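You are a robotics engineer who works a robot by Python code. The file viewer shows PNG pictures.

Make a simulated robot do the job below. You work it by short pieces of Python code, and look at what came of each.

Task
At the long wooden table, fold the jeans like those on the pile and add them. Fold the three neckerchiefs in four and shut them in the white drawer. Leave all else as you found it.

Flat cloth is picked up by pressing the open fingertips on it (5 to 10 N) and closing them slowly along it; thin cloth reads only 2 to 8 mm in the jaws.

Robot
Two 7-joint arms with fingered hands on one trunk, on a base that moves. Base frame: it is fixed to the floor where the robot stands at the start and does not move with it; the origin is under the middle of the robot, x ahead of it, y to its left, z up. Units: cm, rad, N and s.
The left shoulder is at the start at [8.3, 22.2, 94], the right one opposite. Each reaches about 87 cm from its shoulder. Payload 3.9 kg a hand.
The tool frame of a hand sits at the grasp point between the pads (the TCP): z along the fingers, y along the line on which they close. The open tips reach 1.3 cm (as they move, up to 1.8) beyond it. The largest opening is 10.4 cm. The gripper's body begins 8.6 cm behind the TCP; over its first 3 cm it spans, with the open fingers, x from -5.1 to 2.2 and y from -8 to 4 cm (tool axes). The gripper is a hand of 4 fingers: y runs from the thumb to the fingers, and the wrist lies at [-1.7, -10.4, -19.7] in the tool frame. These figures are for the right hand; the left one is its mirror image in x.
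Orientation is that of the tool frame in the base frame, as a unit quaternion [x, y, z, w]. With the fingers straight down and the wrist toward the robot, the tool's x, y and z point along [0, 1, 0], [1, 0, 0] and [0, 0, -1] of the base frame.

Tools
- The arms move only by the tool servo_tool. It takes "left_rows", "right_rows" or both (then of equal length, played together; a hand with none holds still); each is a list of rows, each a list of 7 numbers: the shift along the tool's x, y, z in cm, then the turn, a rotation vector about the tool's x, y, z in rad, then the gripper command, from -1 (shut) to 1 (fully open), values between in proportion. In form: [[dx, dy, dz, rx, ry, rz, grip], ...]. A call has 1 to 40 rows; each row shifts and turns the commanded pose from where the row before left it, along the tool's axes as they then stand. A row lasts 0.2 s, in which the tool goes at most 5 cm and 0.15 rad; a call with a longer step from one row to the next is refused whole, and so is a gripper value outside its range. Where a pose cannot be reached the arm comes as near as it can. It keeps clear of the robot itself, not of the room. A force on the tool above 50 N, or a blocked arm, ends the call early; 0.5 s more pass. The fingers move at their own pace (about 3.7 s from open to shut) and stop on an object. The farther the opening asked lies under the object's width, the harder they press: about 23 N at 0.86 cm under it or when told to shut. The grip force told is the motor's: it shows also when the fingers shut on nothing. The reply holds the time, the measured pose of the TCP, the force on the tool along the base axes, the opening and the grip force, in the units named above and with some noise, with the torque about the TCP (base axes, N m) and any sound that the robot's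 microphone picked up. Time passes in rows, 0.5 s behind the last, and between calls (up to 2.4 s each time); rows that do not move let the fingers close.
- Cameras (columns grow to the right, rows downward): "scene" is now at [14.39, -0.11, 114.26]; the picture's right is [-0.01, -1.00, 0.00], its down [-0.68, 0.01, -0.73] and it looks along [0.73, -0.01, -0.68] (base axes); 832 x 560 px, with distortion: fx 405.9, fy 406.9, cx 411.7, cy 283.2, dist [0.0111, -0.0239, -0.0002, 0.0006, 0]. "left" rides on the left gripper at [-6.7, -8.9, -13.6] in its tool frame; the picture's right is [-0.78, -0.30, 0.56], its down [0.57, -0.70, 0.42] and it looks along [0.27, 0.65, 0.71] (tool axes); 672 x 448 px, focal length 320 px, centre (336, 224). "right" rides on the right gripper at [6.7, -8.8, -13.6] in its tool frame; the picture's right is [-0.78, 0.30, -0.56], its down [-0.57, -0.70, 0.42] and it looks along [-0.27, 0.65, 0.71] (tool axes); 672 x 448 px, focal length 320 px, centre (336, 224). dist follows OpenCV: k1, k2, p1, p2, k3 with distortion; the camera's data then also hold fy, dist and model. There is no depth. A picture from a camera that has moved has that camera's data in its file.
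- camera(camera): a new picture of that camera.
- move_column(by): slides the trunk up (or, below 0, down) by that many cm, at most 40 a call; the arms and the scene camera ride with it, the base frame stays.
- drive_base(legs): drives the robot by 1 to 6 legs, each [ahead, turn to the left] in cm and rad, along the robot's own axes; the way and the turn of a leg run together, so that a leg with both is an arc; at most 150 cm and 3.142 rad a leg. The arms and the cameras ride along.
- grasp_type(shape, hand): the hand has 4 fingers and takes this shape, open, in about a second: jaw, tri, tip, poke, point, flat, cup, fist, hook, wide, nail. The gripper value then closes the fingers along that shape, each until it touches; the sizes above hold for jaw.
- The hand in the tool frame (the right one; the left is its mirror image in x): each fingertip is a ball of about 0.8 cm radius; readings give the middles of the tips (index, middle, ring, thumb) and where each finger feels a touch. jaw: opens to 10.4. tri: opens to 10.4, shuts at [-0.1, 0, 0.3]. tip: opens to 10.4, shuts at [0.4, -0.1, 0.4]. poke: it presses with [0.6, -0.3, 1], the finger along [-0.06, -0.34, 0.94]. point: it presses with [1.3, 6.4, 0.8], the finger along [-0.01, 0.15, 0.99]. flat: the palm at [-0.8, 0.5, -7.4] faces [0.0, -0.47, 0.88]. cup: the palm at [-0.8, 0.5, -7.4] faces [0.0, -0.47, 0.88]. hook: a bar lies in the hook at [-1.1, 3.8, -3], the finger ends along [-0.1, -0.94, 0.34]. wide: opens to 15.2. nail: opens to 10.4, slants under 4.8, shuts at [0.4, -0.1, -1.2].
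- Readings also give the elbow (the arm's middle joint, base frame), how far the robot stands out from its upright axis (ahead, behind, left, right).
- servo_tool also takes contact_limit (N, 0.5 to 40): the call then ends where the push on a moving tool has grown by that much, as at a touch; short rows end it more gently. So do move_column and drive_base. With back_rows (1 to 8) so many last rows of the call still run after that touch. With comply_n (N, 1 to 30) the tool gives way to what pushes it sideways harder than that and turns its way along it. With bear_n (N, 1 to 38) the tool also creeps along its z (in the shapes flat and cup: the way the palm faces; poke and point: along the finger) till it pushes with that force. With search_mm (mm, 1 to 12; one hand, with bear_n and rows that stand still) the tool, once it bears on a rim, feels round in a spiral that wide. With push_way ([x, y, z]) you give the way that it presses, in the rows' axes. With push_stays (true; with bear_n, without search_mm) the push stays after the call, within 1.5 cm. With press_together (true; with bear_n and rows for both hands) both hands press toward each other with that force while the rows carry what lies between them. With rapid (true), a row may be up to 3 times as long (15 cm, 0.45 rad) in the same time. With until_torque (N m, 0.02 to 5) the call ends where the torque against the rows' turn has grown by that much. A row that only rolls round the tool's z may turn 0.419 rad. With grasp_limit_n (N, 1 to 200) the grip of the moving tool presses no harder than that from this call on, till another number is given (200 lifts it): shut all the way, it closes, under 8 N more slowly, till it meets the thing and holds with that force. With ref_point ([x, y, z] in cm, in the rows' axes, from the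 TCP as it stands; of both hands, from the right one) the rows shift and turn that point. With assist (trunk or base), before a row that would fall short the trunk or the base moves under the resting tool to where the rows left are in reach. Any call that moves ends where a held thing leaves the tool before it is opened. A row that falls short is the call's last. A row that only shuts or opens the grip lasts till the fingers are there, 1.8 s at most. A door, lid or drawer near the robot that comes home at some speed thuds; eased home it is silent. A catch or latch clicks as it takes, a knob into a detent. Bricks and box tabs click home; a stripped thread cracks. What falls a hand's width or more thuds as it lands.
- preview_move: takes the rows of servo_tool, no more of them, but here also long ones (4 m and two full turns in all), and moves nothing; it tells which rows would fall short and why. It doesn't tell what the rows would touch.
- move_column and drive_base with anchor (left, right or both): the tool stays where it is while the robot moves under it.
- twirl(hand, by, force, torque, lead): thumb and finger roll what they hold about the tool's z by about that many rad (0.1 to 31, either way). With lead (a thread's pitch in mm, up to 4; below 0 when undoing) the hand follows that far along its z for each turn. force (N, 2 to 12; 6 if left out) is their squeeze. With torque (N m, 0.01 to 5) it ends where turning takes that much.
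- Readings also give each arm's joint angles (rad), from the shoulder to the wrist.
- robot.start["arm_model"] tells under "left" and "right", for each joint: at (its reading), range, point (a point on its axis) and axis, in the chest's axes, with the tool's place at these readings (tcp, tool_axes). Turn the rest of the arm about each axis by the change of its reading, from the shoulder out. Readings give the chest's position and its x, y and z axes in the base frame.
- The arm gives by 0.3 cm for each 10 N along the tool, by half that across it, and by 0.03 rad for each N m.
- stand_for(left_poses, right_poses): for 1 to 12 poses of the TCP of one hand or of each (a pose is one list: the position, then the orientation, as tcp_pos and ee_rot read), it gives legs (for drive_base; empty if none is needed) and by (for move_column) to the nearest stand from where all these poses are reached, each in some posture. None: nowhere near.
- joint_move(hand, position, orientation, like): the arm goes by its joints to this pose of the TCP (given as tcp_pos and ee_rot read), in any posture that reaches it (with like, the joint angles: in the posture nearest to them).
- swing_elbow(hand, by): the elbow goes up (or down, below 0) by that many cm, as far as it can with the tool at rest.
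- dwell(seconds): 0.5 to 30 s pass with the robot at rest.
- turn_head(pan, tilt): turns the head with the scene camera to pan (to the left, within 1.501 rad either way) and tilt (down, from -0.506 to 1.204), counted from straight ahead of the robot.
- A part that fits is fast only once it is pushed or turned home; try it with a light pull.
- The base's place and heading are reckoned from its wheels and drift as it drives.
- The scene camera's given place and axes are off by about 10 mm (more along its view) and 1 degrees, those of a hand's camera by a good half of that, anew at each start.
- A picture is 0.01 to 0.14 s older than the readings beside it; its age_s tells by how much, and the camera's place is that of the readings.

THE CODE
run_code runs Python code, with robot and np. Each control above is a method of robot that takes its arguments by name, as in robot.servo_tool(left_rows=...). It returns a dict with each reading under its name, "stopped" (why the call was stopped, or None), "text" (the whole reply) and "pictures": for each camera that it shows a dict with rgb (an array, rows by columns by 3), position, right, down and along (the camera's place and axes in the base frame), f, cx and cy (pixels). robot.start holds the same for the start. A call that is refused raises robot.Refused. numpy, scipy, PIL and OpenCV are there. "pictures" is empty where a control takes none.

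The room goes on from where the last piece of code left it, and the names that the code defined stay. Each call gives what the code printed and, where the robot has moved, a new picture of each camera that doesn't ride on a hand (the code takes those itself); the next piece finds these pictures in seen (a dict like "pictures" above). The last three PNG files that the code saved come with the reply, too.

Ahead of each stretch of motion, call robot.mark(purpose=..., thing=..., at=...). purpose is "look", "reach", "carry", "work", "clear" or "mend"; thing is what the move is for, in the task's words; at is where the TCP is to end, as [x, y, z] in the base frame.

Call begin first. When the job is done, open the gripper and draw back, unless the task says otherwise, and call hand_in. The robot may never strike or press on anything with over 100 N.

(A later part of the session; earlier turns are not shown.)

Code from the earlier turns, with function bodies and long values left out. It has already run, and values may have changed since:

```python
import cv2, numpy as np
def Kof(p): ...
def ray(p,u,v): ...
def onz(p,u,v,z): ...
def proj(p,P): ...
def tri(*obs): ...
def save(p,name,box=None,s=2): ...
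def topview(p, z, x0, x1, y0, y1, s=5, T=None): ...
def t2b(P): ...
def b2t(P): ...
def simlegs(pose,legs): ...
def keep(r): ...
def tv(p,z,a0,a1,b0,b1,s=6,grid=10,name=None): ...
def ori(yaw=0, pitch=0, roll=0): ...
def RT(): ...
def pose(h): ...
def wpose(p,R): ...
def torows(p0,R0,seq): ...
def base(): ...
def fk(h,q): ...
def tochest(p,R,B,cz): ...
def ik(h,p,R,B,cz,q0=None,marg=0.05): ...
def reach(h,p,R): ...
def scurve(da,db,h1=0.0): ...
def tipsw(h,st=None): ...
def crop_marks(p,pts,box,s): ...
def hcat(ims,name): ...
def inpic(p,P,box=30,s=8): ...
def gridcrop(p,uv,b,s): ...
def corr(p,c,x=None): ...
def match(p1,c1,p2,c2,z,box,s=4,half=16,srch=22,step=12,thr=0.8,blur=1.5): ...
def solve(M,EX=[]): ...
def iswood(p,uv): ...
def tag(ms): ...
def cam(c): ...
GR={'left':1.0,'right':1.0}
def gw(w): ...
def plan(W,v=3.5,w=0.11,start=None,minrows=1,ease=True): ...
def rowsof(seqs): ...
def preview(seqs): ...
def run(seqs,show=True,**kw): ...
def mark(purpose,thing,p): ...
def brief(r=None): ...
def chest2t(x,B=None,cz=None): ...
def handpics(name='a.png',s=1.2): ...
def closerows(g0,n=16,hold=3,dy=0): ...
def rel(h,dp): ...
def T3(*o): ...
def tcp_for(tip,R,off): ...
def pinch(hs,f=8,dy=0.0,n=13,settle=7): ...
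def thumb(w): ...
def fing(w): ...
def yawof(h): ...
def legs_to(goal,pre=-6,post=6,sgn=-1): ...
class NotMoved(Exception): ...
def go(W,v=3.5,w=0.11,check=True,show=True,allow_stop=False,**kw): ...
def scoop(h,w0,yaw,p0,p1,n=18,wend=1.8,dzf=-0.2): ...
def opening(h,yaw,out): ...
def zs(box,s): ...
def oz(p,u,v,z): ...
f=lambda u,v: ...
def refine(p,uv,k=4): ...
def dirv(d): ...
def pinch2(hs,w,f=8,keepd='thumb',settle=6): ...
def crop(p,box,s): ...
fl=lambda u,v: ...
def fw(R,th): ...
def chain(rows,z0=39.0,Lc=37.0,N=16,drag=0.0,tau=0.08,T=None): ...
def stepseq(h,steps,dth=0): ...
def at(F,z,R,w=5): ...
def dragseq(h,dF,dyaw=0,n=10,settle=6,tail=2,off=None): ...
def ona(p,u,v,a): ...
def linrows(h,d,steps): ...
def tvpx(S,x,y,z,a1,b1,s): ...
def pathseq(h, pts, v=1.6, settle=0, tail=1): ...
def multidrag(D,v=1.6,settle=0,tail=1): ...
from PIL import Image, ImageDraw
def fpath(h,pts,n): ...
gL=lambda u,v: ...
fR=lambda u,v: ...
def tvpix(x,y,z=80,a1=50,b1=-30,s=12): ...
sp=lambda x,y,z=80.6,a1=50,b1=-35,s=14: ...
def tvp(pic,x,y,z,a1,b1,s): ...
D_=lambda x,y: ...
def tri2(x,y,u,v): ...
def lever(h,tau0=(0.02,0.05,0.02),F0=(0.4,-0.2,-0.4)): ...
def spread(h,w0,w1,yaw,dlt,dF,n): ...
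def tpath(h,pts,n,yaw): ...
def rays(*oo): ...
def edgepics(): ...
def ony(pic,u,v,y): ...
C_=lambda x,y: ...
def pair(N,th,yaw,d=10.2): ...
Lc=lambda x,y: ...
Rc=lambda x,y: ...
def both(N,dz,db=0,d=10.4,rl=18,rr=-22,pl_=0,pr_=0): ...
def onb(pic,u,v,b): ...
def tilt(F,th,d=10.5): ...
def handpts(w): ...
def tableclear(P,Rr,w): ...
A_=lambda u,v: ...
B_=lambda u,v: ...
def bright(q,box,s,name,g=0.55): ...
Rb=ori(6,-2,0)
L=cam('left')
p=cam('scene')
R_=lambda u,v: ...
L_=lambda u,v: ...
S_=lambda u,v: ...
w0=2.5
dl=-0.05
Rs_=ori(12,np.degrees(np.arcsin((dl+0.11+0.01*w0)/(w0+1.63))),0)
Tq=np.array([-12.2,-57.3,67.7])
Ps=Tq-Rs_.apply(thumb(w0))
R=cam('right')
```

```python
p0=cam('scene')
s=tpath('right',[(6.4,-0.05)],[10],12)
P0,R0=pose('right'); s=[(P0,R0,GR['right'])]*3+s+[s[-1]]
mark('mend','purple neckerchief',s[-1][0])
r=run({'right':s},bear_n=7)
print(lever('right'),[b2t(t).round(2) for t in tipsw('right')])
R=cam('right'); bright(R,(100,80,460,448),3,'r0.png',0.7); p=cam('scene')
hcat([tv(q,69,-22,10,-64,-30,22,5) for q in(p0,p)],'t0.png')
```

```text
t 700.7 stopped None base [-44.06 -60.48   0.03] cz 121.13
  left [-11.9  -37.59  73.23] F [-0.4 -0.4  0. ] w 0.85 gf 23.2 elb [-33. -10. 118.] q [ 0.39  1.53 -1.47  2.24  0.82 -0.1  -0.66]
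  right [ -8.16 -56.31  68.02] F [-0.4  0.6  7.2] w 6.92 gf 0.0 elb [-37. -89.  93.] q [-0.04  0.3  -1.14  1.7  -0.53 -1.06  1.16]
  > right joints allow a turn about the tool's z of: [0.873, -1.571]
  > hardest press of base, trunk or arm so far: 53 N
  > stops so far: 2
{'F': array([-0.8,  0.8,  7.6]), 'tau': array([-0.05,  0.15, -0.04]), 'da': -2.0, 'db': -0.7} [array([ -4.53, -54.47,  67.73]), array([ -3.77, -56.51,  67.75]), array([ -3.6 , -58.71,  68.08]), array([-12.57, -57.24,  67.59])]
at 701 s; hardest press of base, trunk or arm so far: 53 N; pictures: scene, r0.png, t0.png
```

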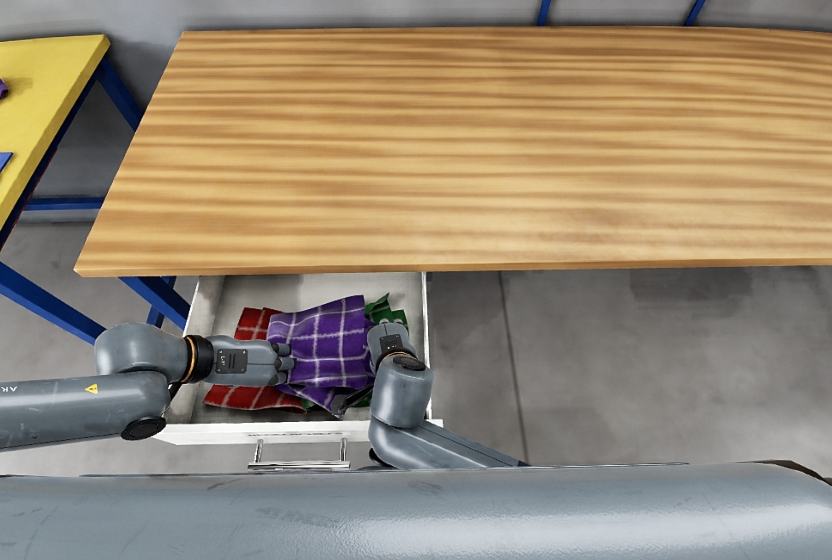

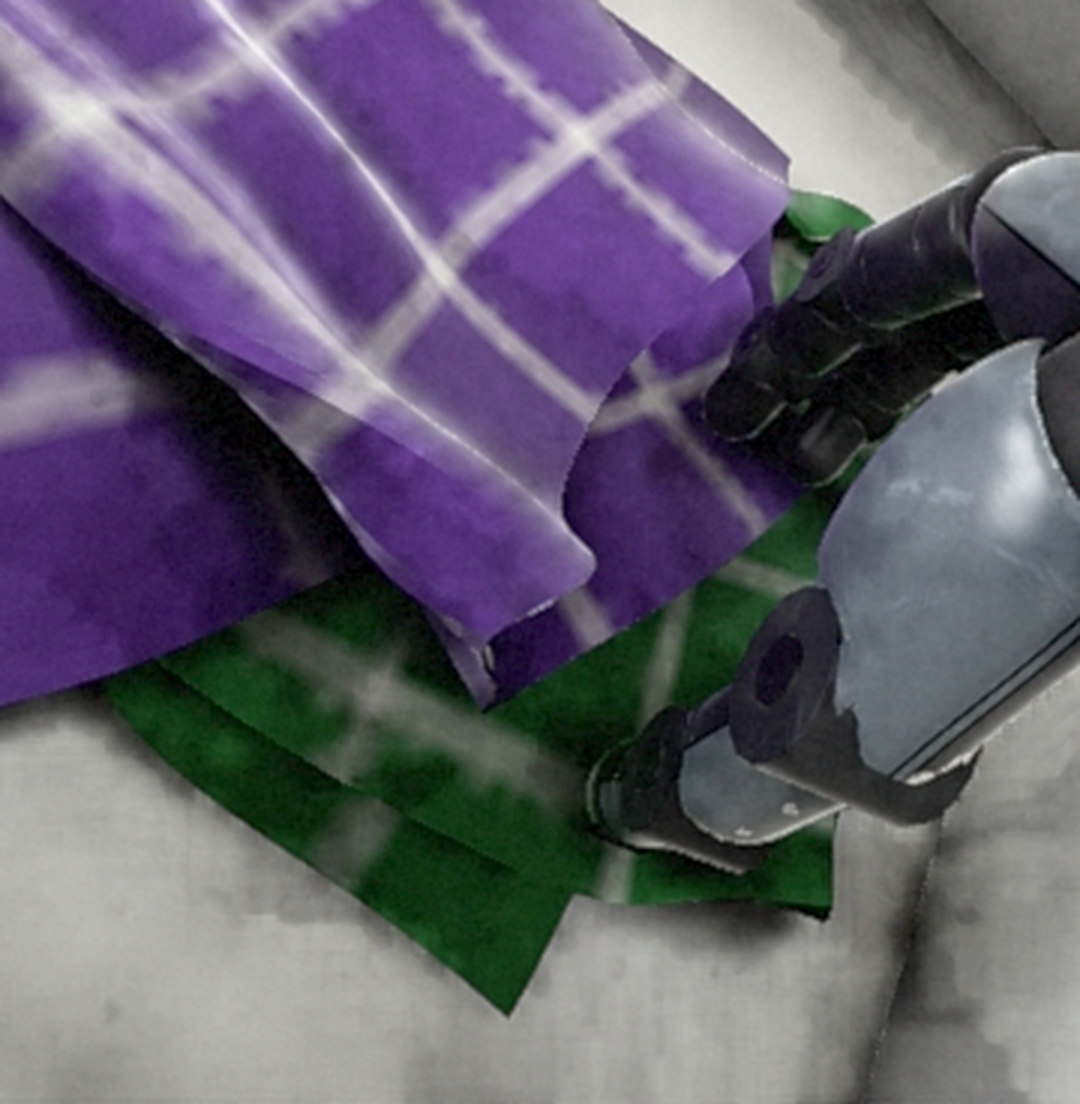

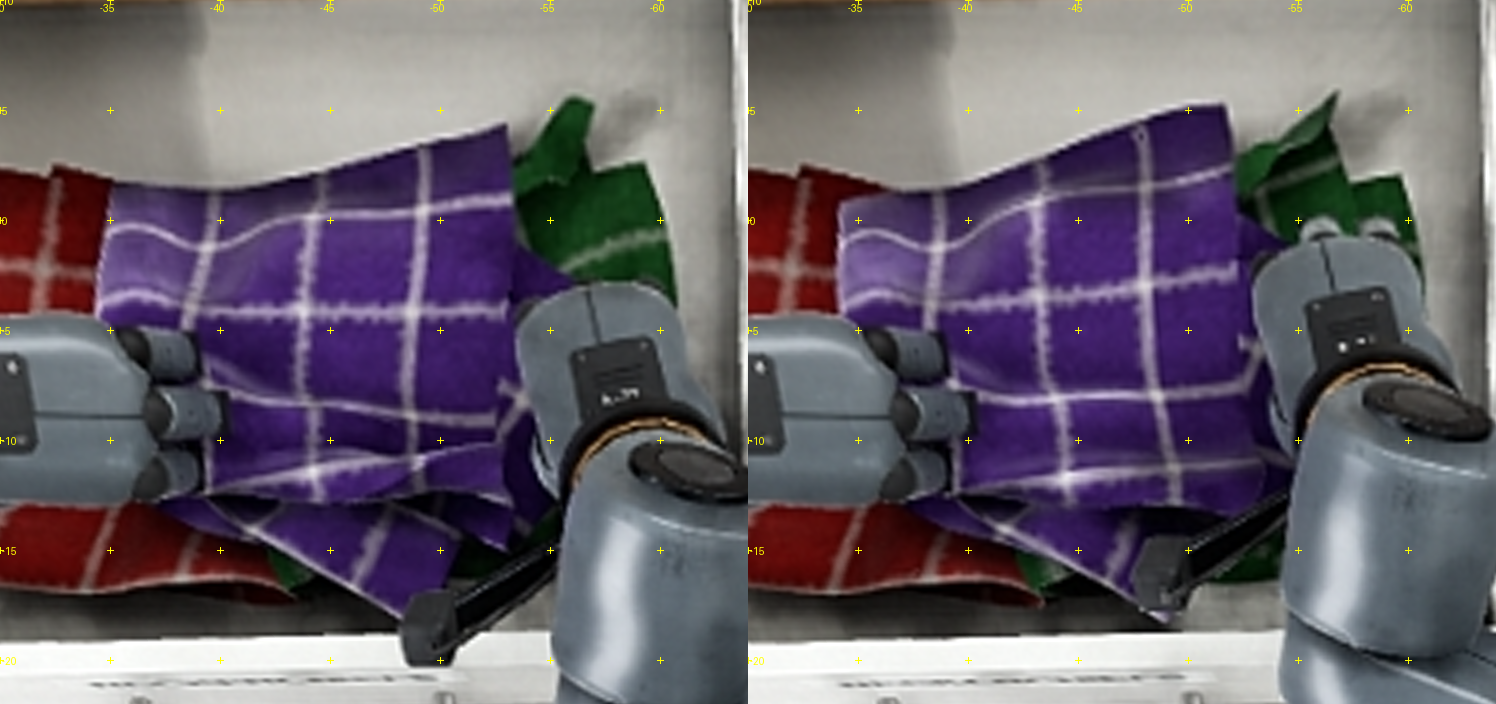

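```python
Rq=ori(6,1,0); w_=4.6
Tq=np.array([-14.6,-51.0,70.0]); Pq=Tq-Rq.apply(thumb(w_)); print(Pq.round(2),(Pq+Rq.apply(fing(w_))).round(2))
P0,R0=pose('right')
mark('reach','purple neckerchief',Pq)
r=go({'right':[(P0+[0,0,3.2],R0,None),((-10.3,-53.8,74.2),Rq,gw(5.4)),(Pq+[0,0,3.6],Rq,gw(w_))]},1.6,0.06)
R1_=R
R=cam('right'); L=cam('left')
hcat([Image.fromarray(L['rgb']).crop((230,70,440,310)).resize((840,960),Image.LANCZOS),Image.fromarray(R['rgb']).crop((120,130,420,430)).resize((960,960),Image.LANCZOS)],'h0.png')
Rt=ori(0,-22,0); Pt=np.array([-17.0,-49.3,71.6])
print(preview(plan({'right':[(Pq,Rq,None),((-13.5,-50.5,71.8),ori(4,-8,0),None),(Pt,Rt,None)]},1.0,0.06)))
```

```text
[-11.47 -50.67  70.32] [ -8.4  -50.35  70.  ]
t 703.6 stopped None base [-44.06 -60.48   0.03] cz 121.13
  left [-11.87 -37.6   73.21] F [-0.3 -0.5 -0.1] w 0.85 gf 22.3 elb [-33. -10. 118.] q [ 0.38  1.53 -1.47  2.24  0.82 -0.1  -0.66]
  right [-11.47 -50.77  73.58] F [ 0.4 -0.2 -0.5] w 4.55 gf 0.1 elb [-38. -84.  92.] q [-0.08  0.13 -1.23  1.74 -0.64 -1.32  1.2 ]
  > right joints allow a turn about the tool's z of: [0.524, -5.061]
  > hardest press of base, trunk or arm so far: 53 N
  > stops so far: 2
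every row is in reach
at 704 s; hardest press of base, trunk or arm so far: 53 N; pictures: scene, h0.png
```

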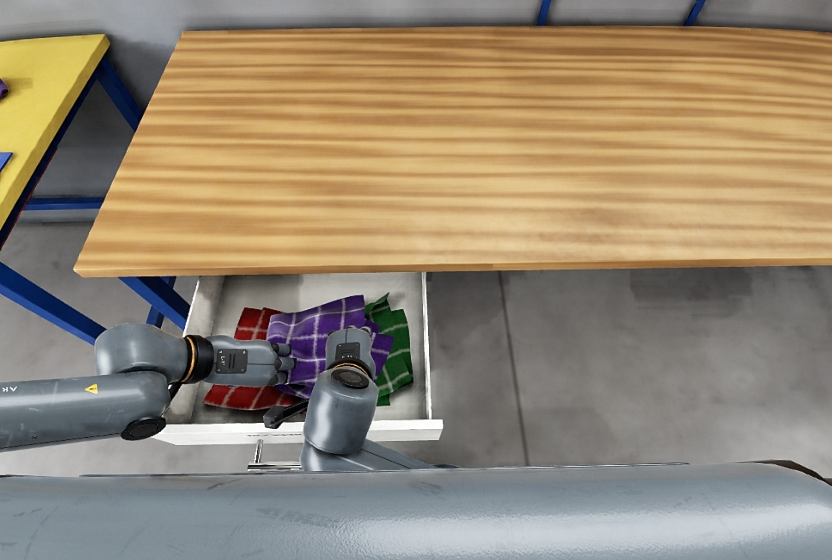

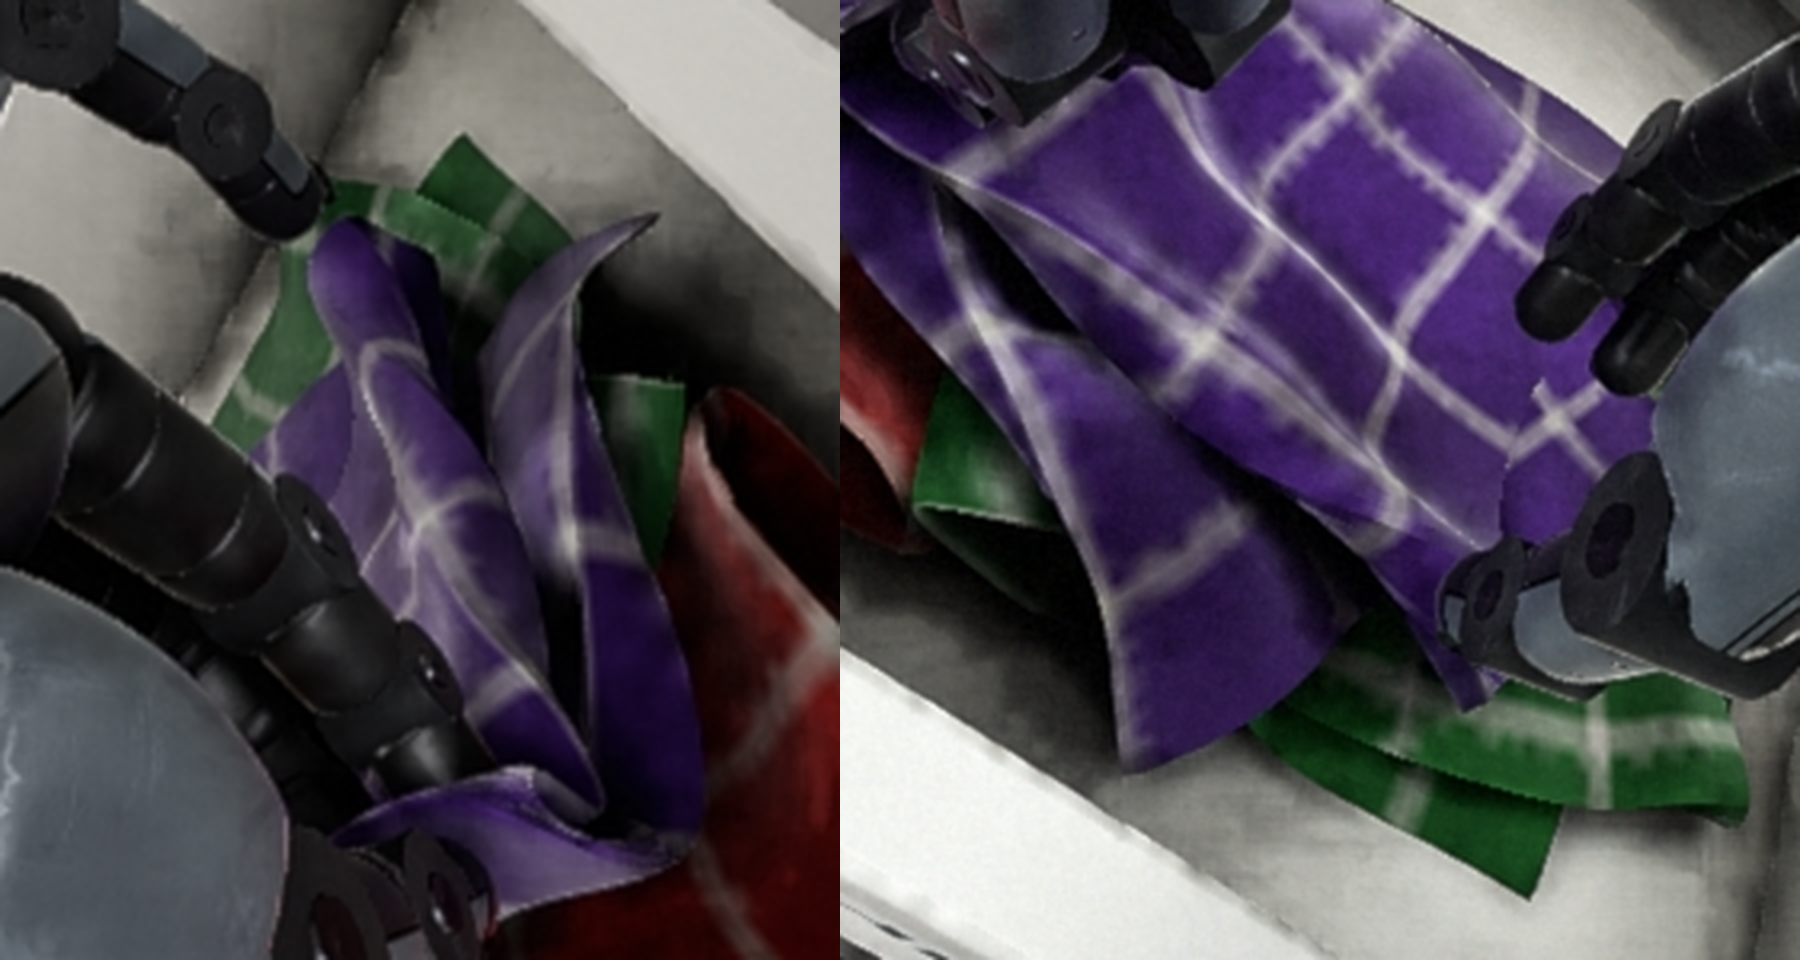

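```python
Rq=ori(5,-4,0); Tq=np.array([-14.5,-50.7,70.3]); Pq=Tq-Rq.apply(thumb(w_)); print(Pq.round(2),(Pq+Rq.apply(fing(w_))).round(2))
r=go({'right':[(Pq,Rq,None)]},0.9,0.05,show=False)
mark('work','purple neckerchief',Pq+[-1.3,-0.1,0])
n=10; s=[(Pq+np.array([-1.3*i/n,-0.1*i/n,0]),Rq,gw(w_*(1-i/n))) for i in range(1,n+1)]; s+=[s[-1]]*3
r=run({'right':s})
L=cam('left'); R=cam('right'); p=cam('scene')
hcat([Image.fromarray(L['rgb']).crop((230,70,440,310)).resize((840,960),Image.LANCZOS),Image.fromarray(R['rgb']).crop((120,130,420,430)).resize((960,960),Image.LANCZOS)],'h0.png')
tv(p,69,-22,10,-64,-30,22,5,'t0.png')
```

```text
[-11.35 -50.42  70.35] [ -8.32 -50.16  69.76]
t 708.1 stopped None base [-44.06 -60.48   0.03] cz 121.13
  left [-11.87 -37.61  73.21] F [-0.7 -1.3 -0.1] w 0.82 gf 23.4 elb [-33. -10. 118.] q [ 0.38  1.53 -1.47  2.24  0.82 -0.1  -0.66]
  right [-12.61 -50.55  70.36] F [ 0.7  0.8 -0.5] w 0.0 gf 22.8 elb [-38. -83.  92.] q [-0.1   0.11 -1.21  1.66 -0.59 -1.29  1.22]
  > left_mean force: [-0.13, -0.85, -0.09]
  > right_mean force: [0.46, 0.42, -0.56]
  > right joints allow a turn about the tool's z of: [0.349, -4.887]
  > hardest press of base, trunk or arm so far: 53 N
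  > stops so far: 2
at 708 s; hardest press of base, trunk or arm so far: 53 N; pictures: scene, h0.png, t0.png
```

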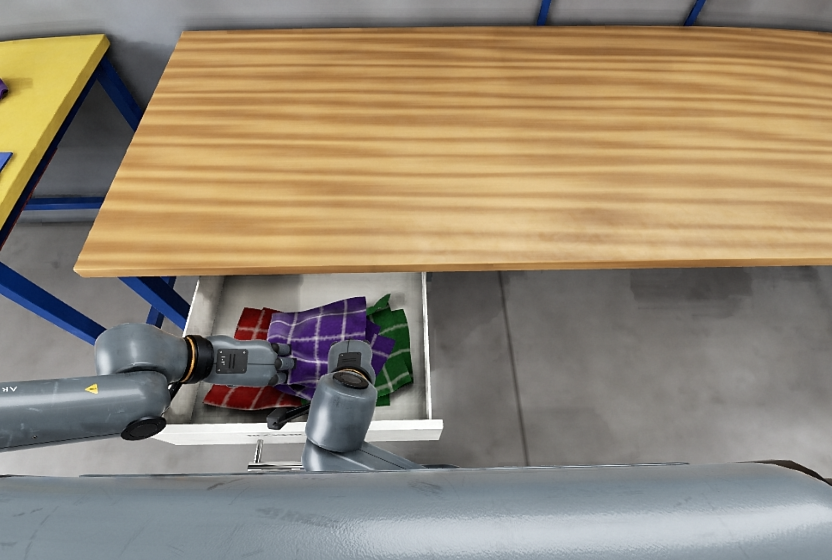

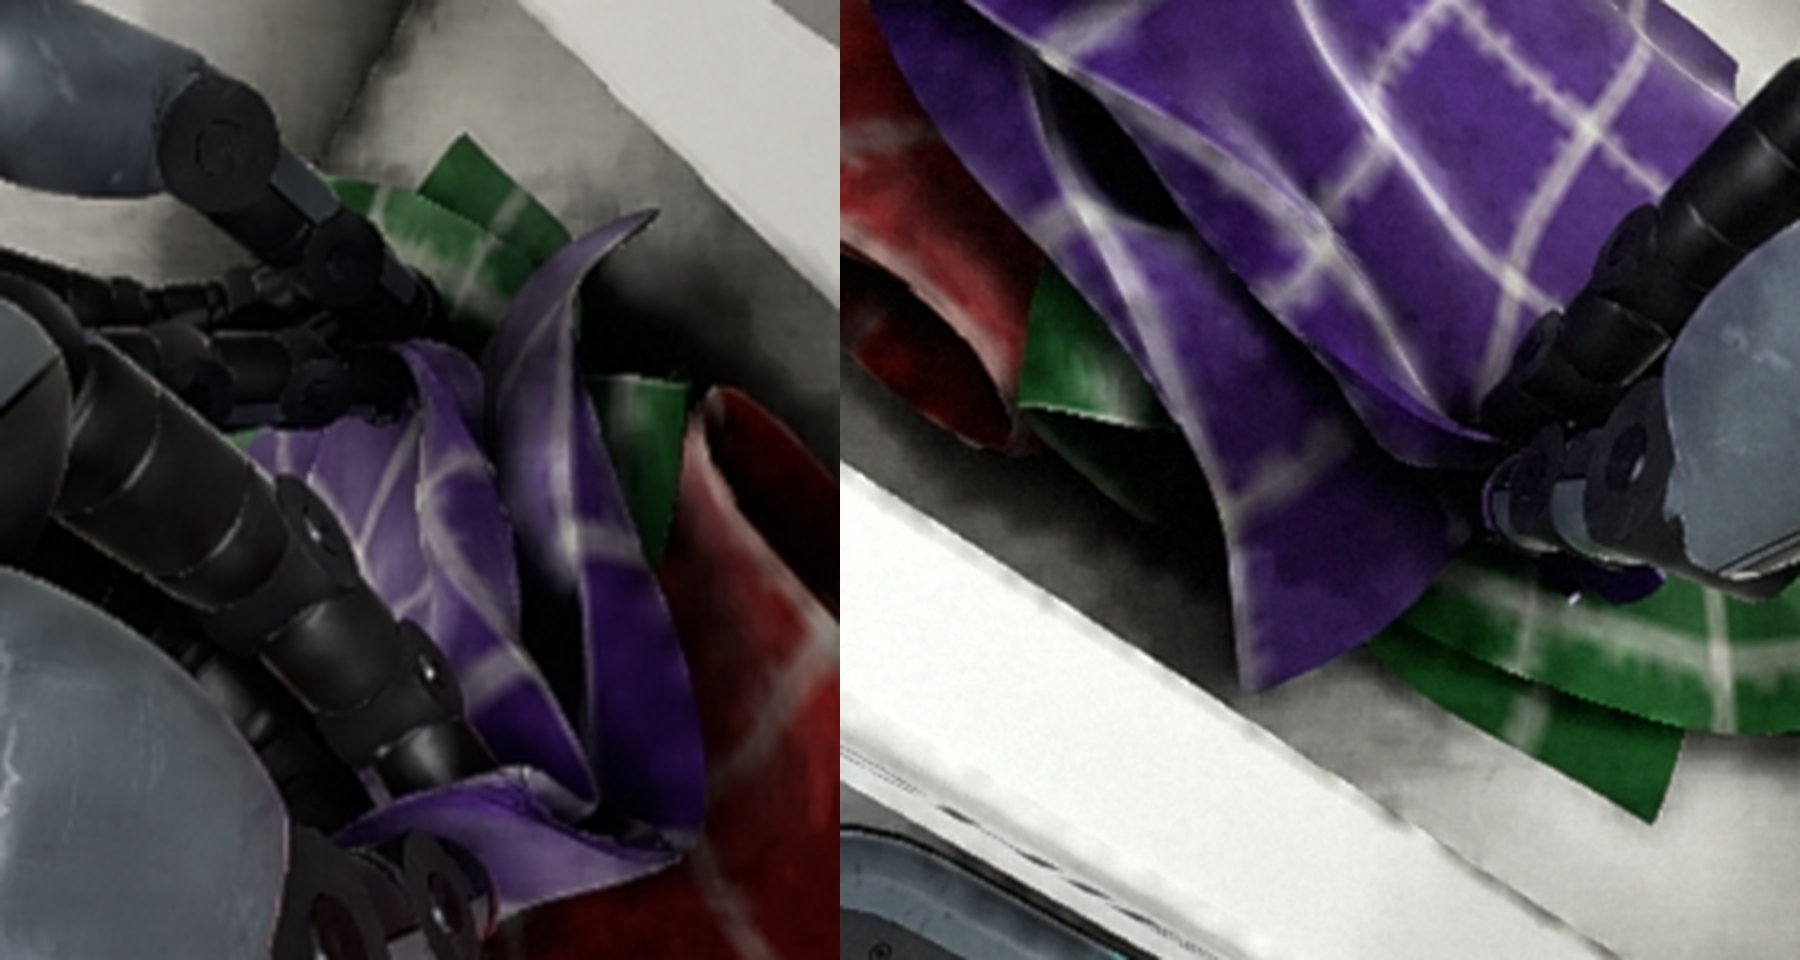

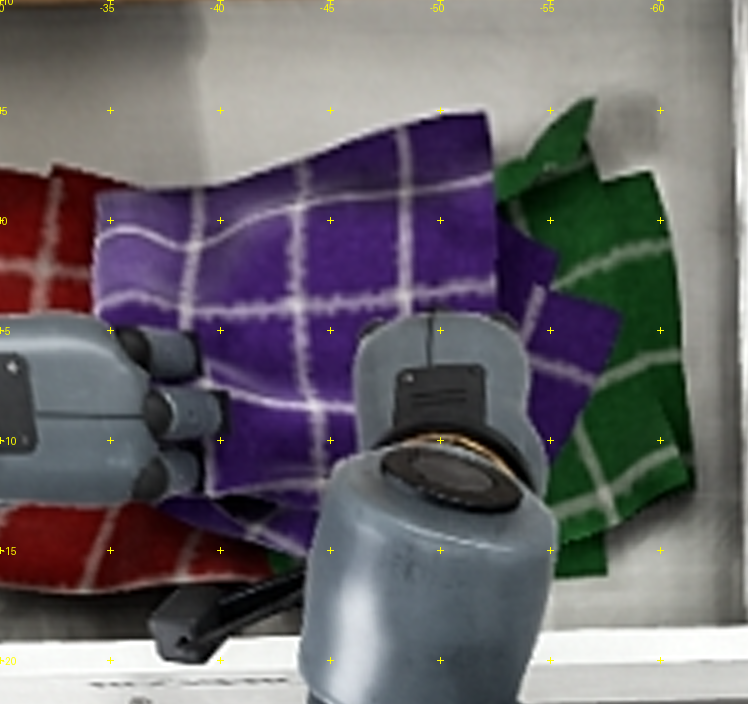

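```python
p0=p
Rt=ori(0,-23,0); Pt=np.array([-17.2,-48.7,71.9])
mark('work','purple neckerchief',Pt)
r=go({'right':[((-13.8,-50.1,71.6),ori(3,-10,0),None),(Pt,Rt,None)]},0.7,0.045,contact_limit=5)
L=cam('left'); R=cam('right'); p=cam('scene')
hcat([Image.fromarray(L['rgb']).crop((230,70,440,310)).resize((840,960),Image.LANCZOS),Image.fromarray(R['rgb']).crop((120,130,420,430)).resize((960,960),Image.LANCZOS)],'h0.png')
hcat([tv(q,69,-22,10,-64,-30,22,5) for q in(p0,p)],'t0.png')
```

```text
t 710.8 stopped None base [-44.06 -60.48   0.03] cz 121.15
  left [-11.9  -37.64  73.23] F [-1.9 -1.9 -0.1] w 0.85 gf 22.2 elb [-33. -10. 118.] q [ 0.39  1.53 -1.47  2.24  0.82 -0.1  -0.66]
  right [-17.18 -48.71  71.97] F [ 2.   1.4 -0.5] w 0.0 gf 23.0 elb [-37. -80.  92.] q [-0.06 -0.01 -1.18  1.69 -0.28 -1.58  1.18]
  > right joints allow a turn about the tool's z of: [0.175, -3.491]
  > hardest press of base, trunk or arm so far: 53 N
  > stops so far: 2
at 711 s; hardest press of base, trunk or arm so far: 53 N; pictures: scene, h0.png, t0.png
```

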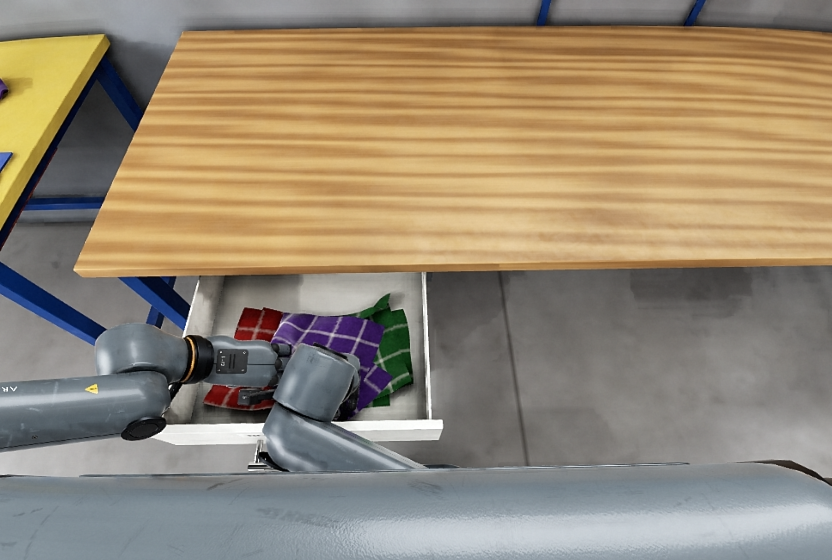

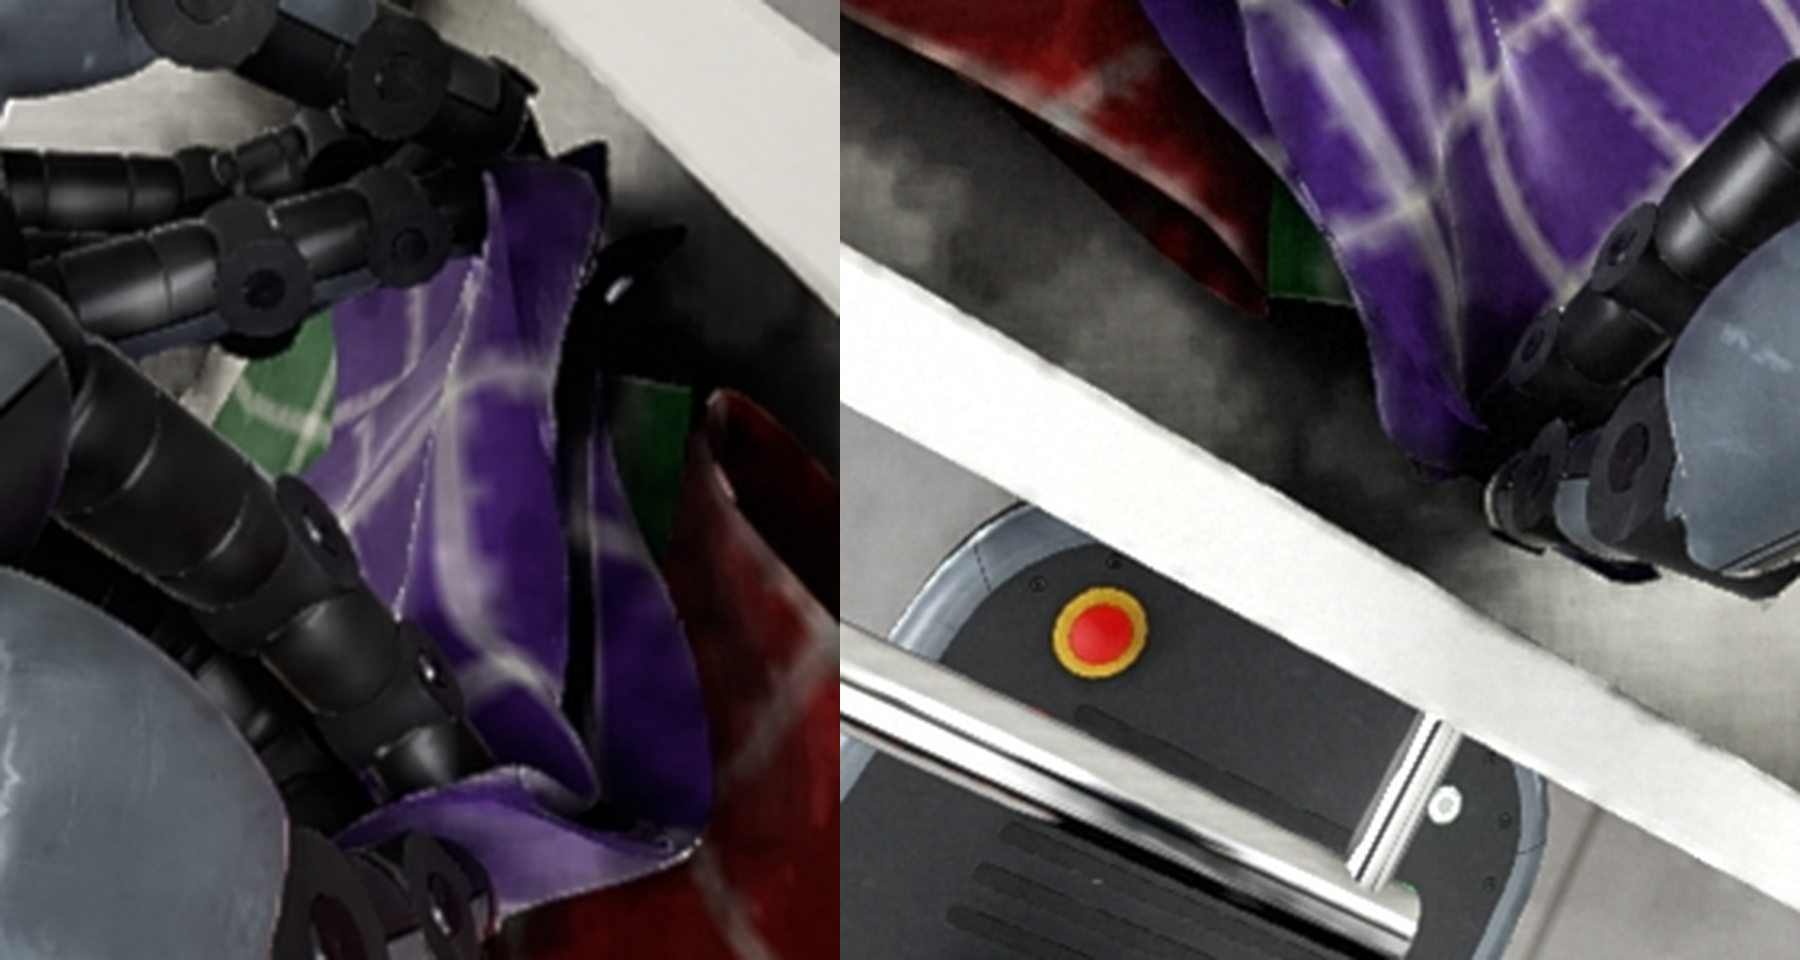

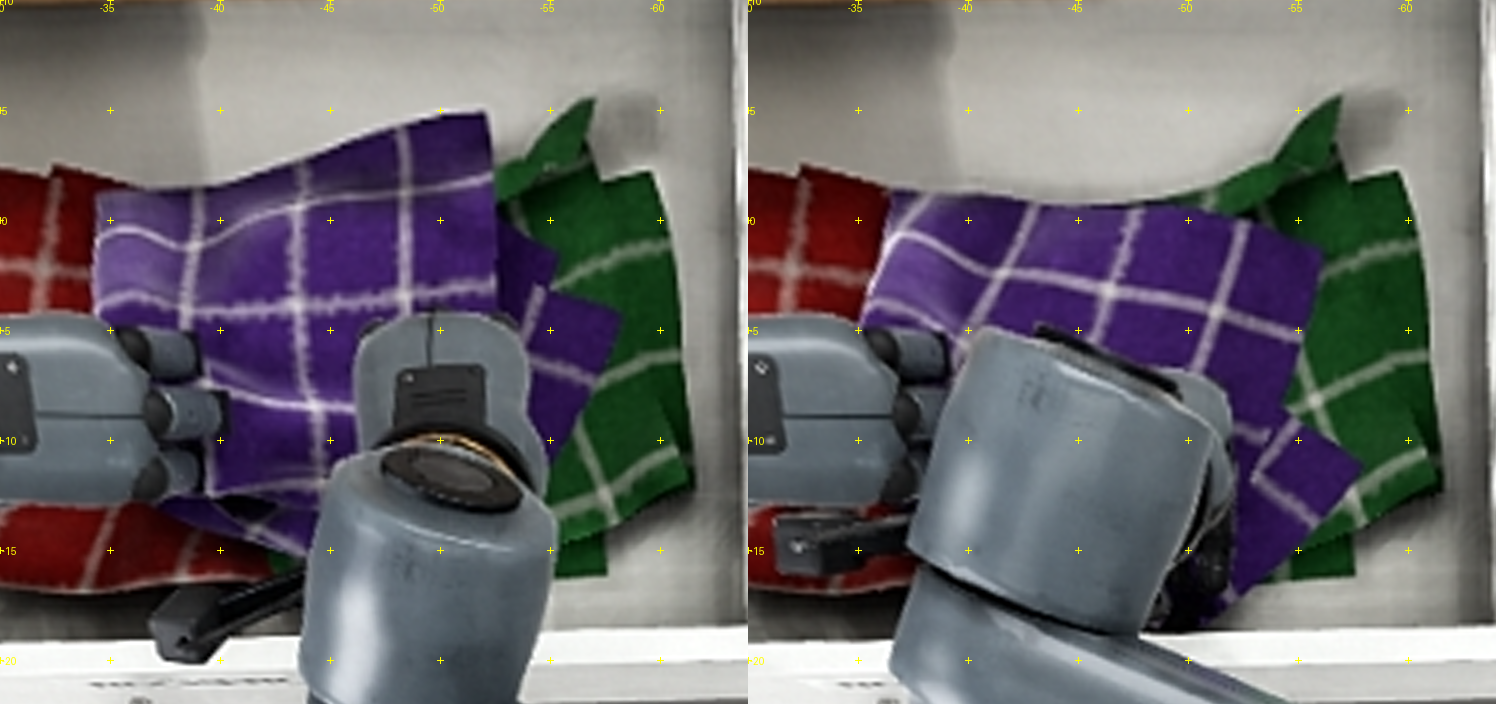

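```python
P0,R0=pose('right')
mark('clear','purple neckerchief',P0+[3,-2,5])
Pl=P0+[0,0.3,-0.7]
s=plan({'right':[(Pl,R0,None)]},0.6,0.05)['right']; n=5
s+=[(Pl+R0.apply([0,1.0*i/n,0])*[1,1,0],R0,gw(2.6*i/n)) for i in range(1,n+1)]+[None]
s[-1]=s[-2]
r=run({'right':s},show=False); print(r['stopped'],r['right_gripper_width'])
P1,_=pose('right')
r=go({'right':[(P1+[0.9,0,3.0],R0,None),((-13,-54,76.5),ori(35,-8,-6),None),((-11.8,-58,75),ori(65,0,-10),gw(2.0))]},1.8,0.09)
L=cam('left'); R=cam('right'); p=cam('scene')
bright(L,(230,70,440,310),4,'l0.png',0.7); bright(R,(0,0,460,448),2.5,'r0.png',0.7)
tv(p,69,-22,10,-64,-30,22,5,'t0.png')
```

```text
None 2.58
t 716.6 stopped None base [-44.06 -60.48   0.03] cz 121.17
  left [-11.84 -37.59  73.2 ] F [-0.5 -0.1 -0.1] w 0.85 gf 23.9 elb [-33. -10. 118.] q [ 0.38  1.53 -1.47  2.24  0.82 -0.1  -0.66]
  right [-11.77 -58.07  74.97] F [ 0.9 -0.2 -0.3] w 1.95 gf 0.1 elb [-30. -99.  98.] q [ 0.19  0.71 -1.31  2.14 -0.04 -0.92  0.37]
  > right joints allow a turn about the tool's z of: [1.745, -4.538]
  > hardest press of base, trunk or arm so far: 53 N
  > stops so far: 2
at 717 s; hardest press of base, trunk or arm so far: 53 N; pictures: scene, l0.png, r0.png, t0.png
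```

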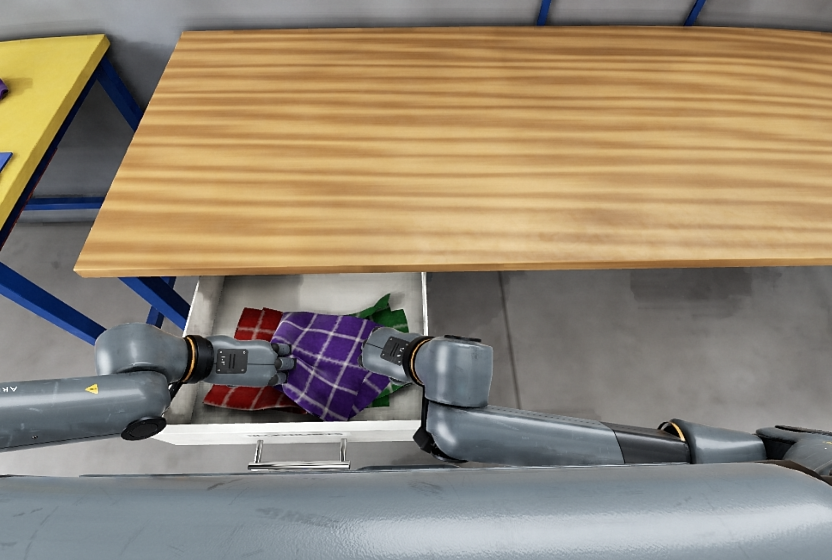

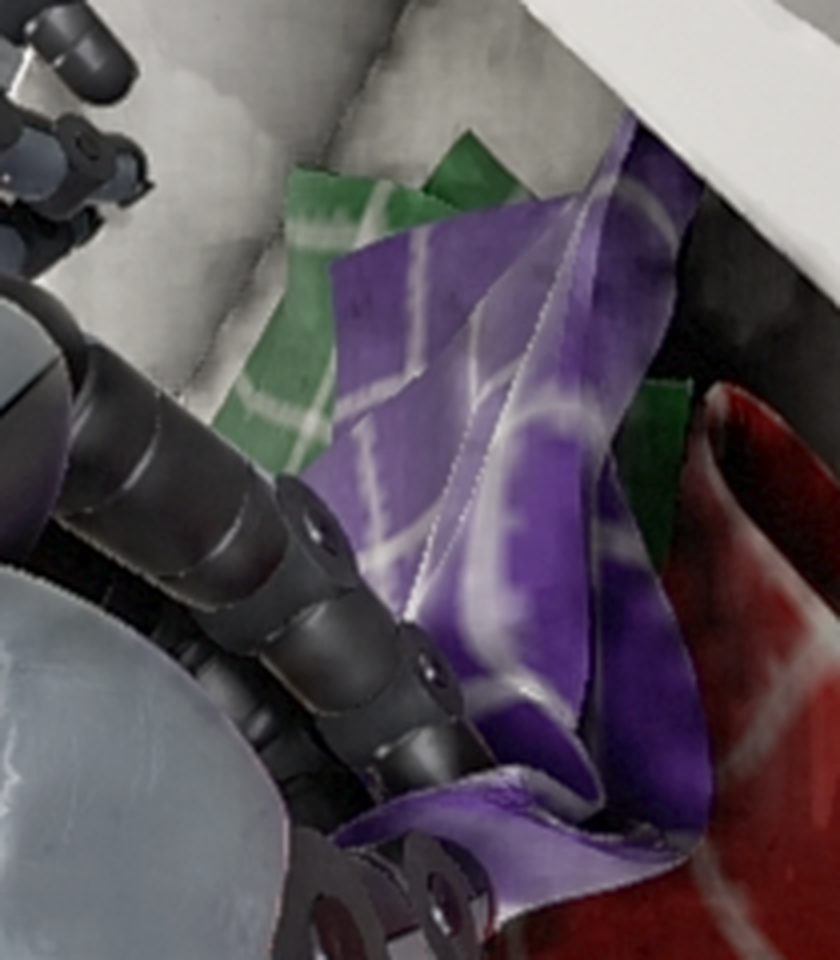

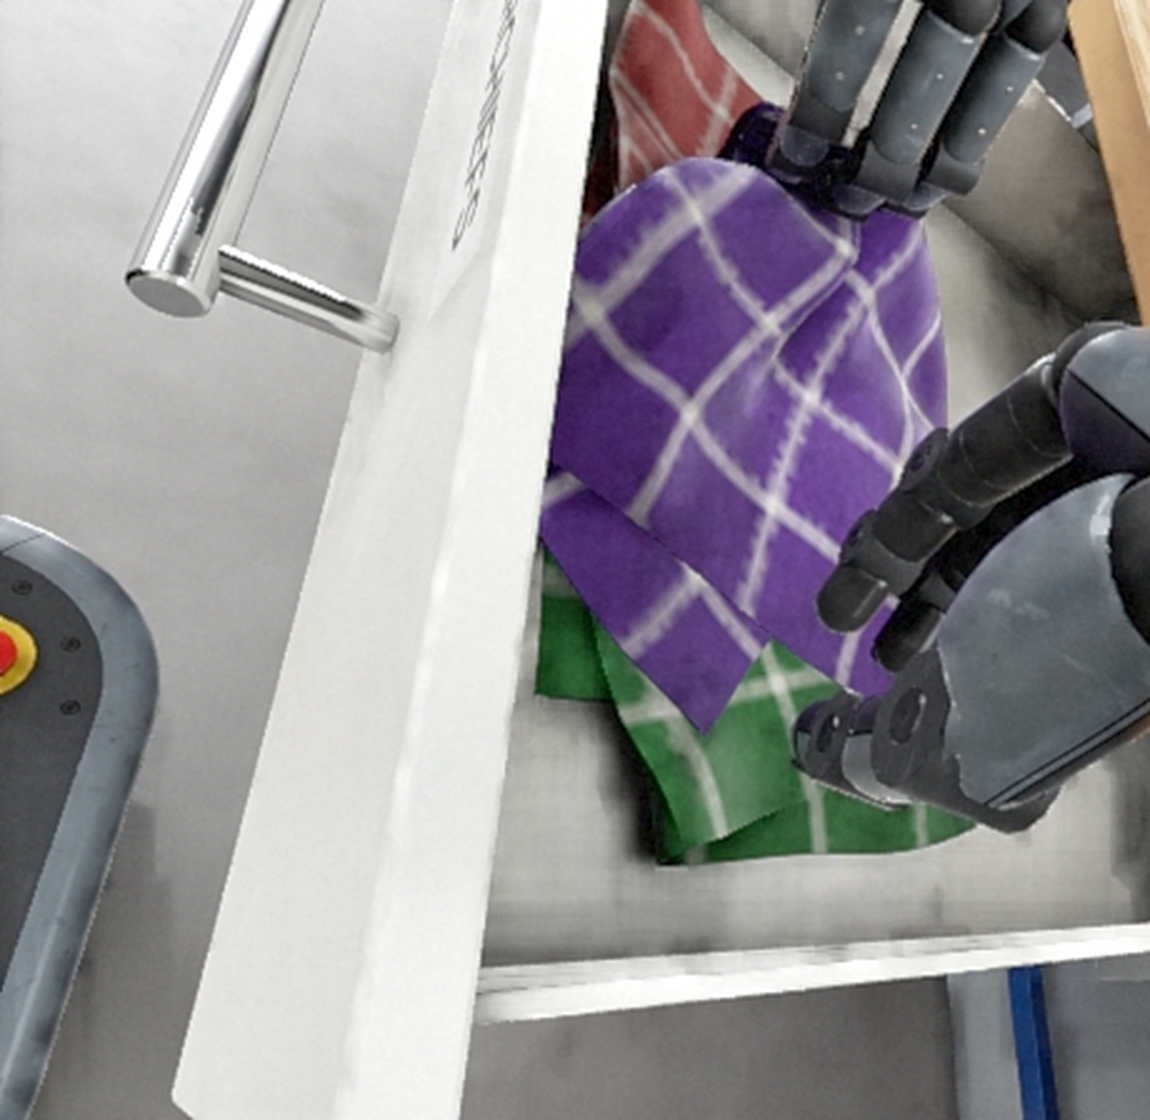

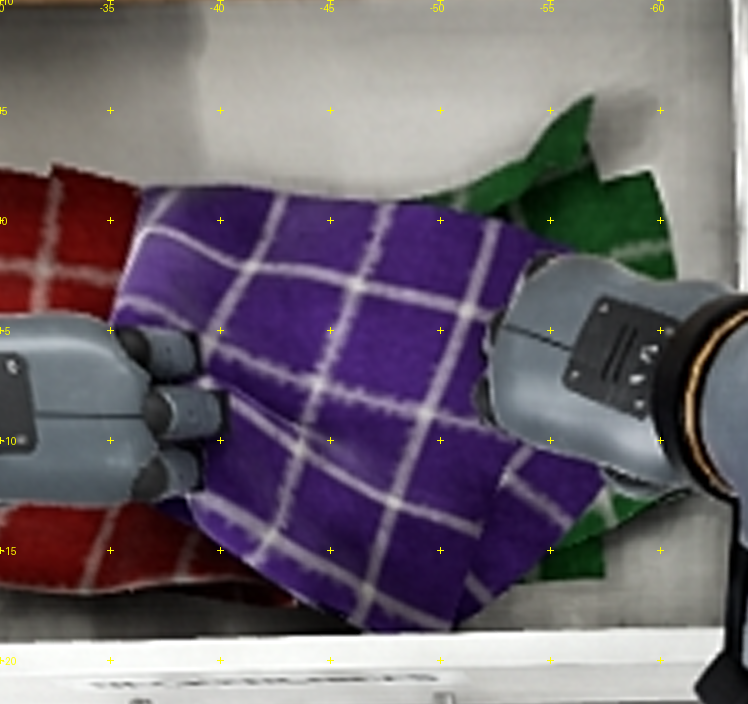

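```python
tv(R,68.3,-20,2,-65,-47,50,2,'t0.png')
R_=lambda u,v:(R,u/2.5,v/2.5); L_=lambda u,v:(L,230+u/4,70+v/4)
for n,a_,b_ in[('L2 corner',R_(707,735),L_(330,265)),('L2 l3 end',R_(625,655),L_(420,228)),('G top end',R_(660,862),L_(290,166)),('G low end',R_(537,694),L_(470,130)),('G c',R_(622,718),L_(385,182))]:
    X,e=T3(a_,b_); print(n,X.round(1),e)
```

```text
L2 corner [-11.5 -58.1  68.3] [0.03, 0.03]
L2 l3 end [-14.  -56.1  67.8] [0.06, 0.06]
G top end [-12.6 -61.6  68.8] [0.42, 0.42]
G low end [-16.3 -57.6  67.3] [0.01, 0.01]
G c [-14.1 -58.   68.2] [0.09, 0.09]
at 717 s; hardest press of base, trunk or arm so far: 53 N; pictures: t0.png
```

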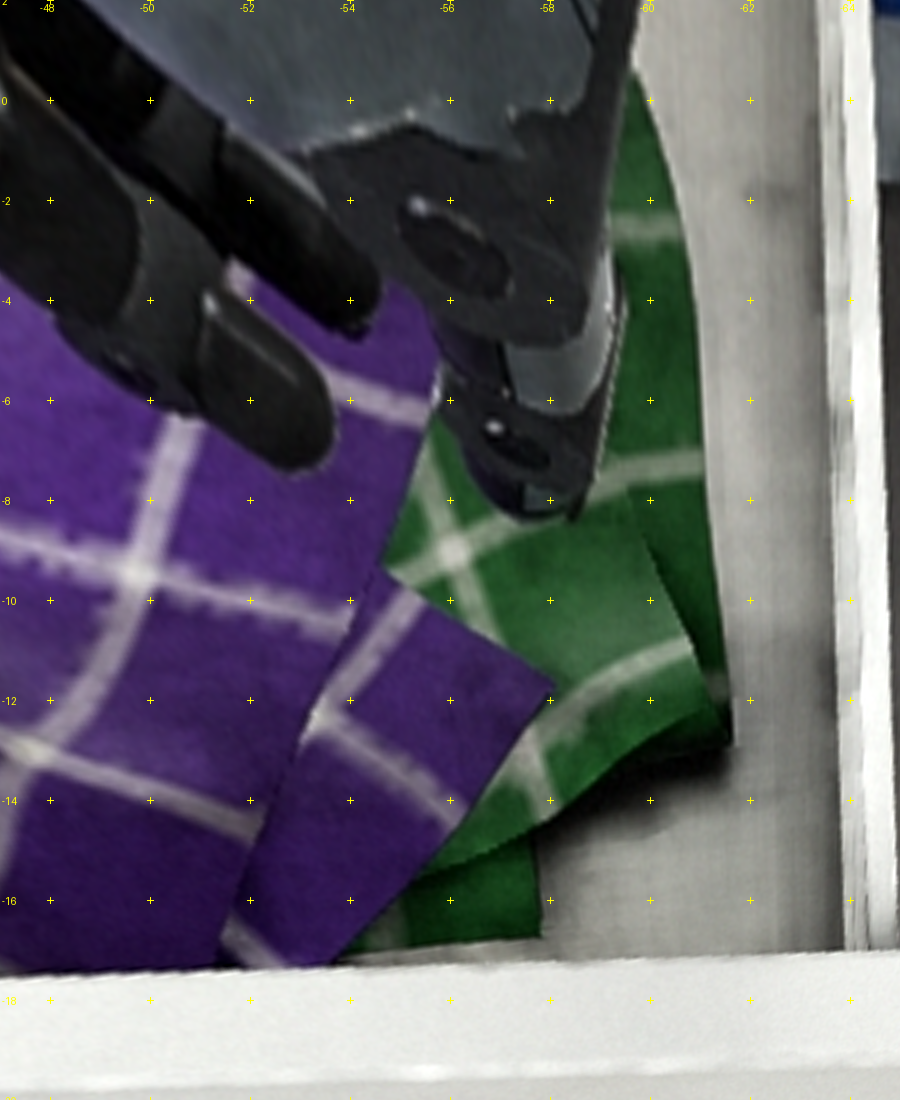

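```python
from scipy.optimize import least_squares
def idxp(w): return np.array([0.7+0.048*w,w/2+0.76,0.31-0.004*w])
def ti_pose(T,I,roll,x0=(55,2,1.5)):
    T=np.array(T,float); I=np.array(I,float)
    f=lambda x: ori(x[0],x[1],roll).apply(idxp(x[2])-thumb(x[2]))-(I-T)
    x=least_squares(f,x0).x; Rr=ori(x[0],x[1],roll); return T-Rr.apply(thumb(x[2])),Rr,x
Tq=np.array([-12.3,-59.8,67.7]); G0=np.array([-11.9,-37.6])
Iarc=lambda ang,z: np.array([G0[0]+19.25*np.sin(np.radians(ang)),G0[1]-19.25*np.cos(np.radians(ang)),z])
for ang in(0.5,7,14,20):
    P_,R_,x=ti_pose(Tq,Iarc(ang,67.65),-8); print(ang,Iarc(ang,0)[:2].round(1),x.round(1),'cam',(P_+R_.apply([6.7,-8.8,-13.6])).round(1),'wrist',(P_+R_.apply([-1.7,-10.4,-19.7])).round(1))
Ps,Rs_,x=ti_pose(Tq,Iarc(0.5,67.65),-8)
mark('mend','purple neckerchief',Ps)
r=go({'right':[(Ps+[0,0,2.2],Rs_,gw(x[2]))]},1.2,0.06,show=False,contact_limit=4); print(r['stopped'])
R=cam('right'); bright(R,(180,170,420,400),4,'r1.png',0.7)
if not r['stopped']:
    r=go({'right':[(Ps+[0,0,-0.5],Rs_,None)]},0.5,0.06,contact_limit=3)
    print(lever('right'),[b2t(t).round(2) for t in tipsw('right')])
    R=cam('right'); bright(R,(180,170,420,400),4,'r0.png',0.7)
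```

```text
0.5 [-11.7 -56.8] [64.7  1.8  1.3] cam [-23.3 -63.1  80.3] wrist [-17.4 -67.9  87.4]
7 [ -9.6 -56.7] [37.2  1.3  2.4] cam [-23.1 -57.2  80.3] wrist [-20.  -64.2  87.5]
14 [ -7.2 -56.3] [26.4  0.9  4.5] cam [-21.4 -54.8  80.4] wrist [-19.6 -62.2  87.6]
20 [ -5.3 -55.7] [23.4  0.7  6.4] cam [-20.2 -53.9  80.4] wrist [-18.8 -61.4  87.6]
None
t 720.9 stopped stopped in row 7 (right hand): the force on the tool changed by as much as was asked; the commanded pose now lies on the row's line, as far along as the tool got base [-44.06 -60.48   0.03] cz 121.14
  left [-11.86 -37.6   73.21] F [-0.5 -0.2  0. ] w 0.85 gf 23.0 elb [-33. -10. 118.] q [ 0.38  1.53 -1.47  2.24  0.82 -0.1  -0.66]
  right [-11.72 -58.38  68.21] F [ 0.5 -0.   0.4] w 1.35 gf 0.1 elb [-31. -98.  97.] q [ 0.14  0.67 -1.31  1.92 -0.09 -0.69  0.4 ]
  > right joints allow a turn about the tool's z of: [1.571, -4.014]
  > hardest press of base, trunk or arm so far: 53 N
  > stops so far: 2
  > stopped in row 7 (right hand): the force on the tool changed by as much as was asked; the commanded pose now lies on the row's line, as far along as the tool got
{'F': array([0.1, 0.2, 0.8]), 'tau': array([0.06, 0.03, 0.03]), 'da': -3.2, 'db': 7.1} [array([-11.82, -56.75,  67.76]), array([-10.04, -57.51,  68.03]), array([ -8.33, -58.38,  68.74]), array([-12.31, -59.77,  67.87])]
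at 721 s; hardest press of base, trunk or arm so far: 53 N; pictures: scene, r1.png, r0.png
```

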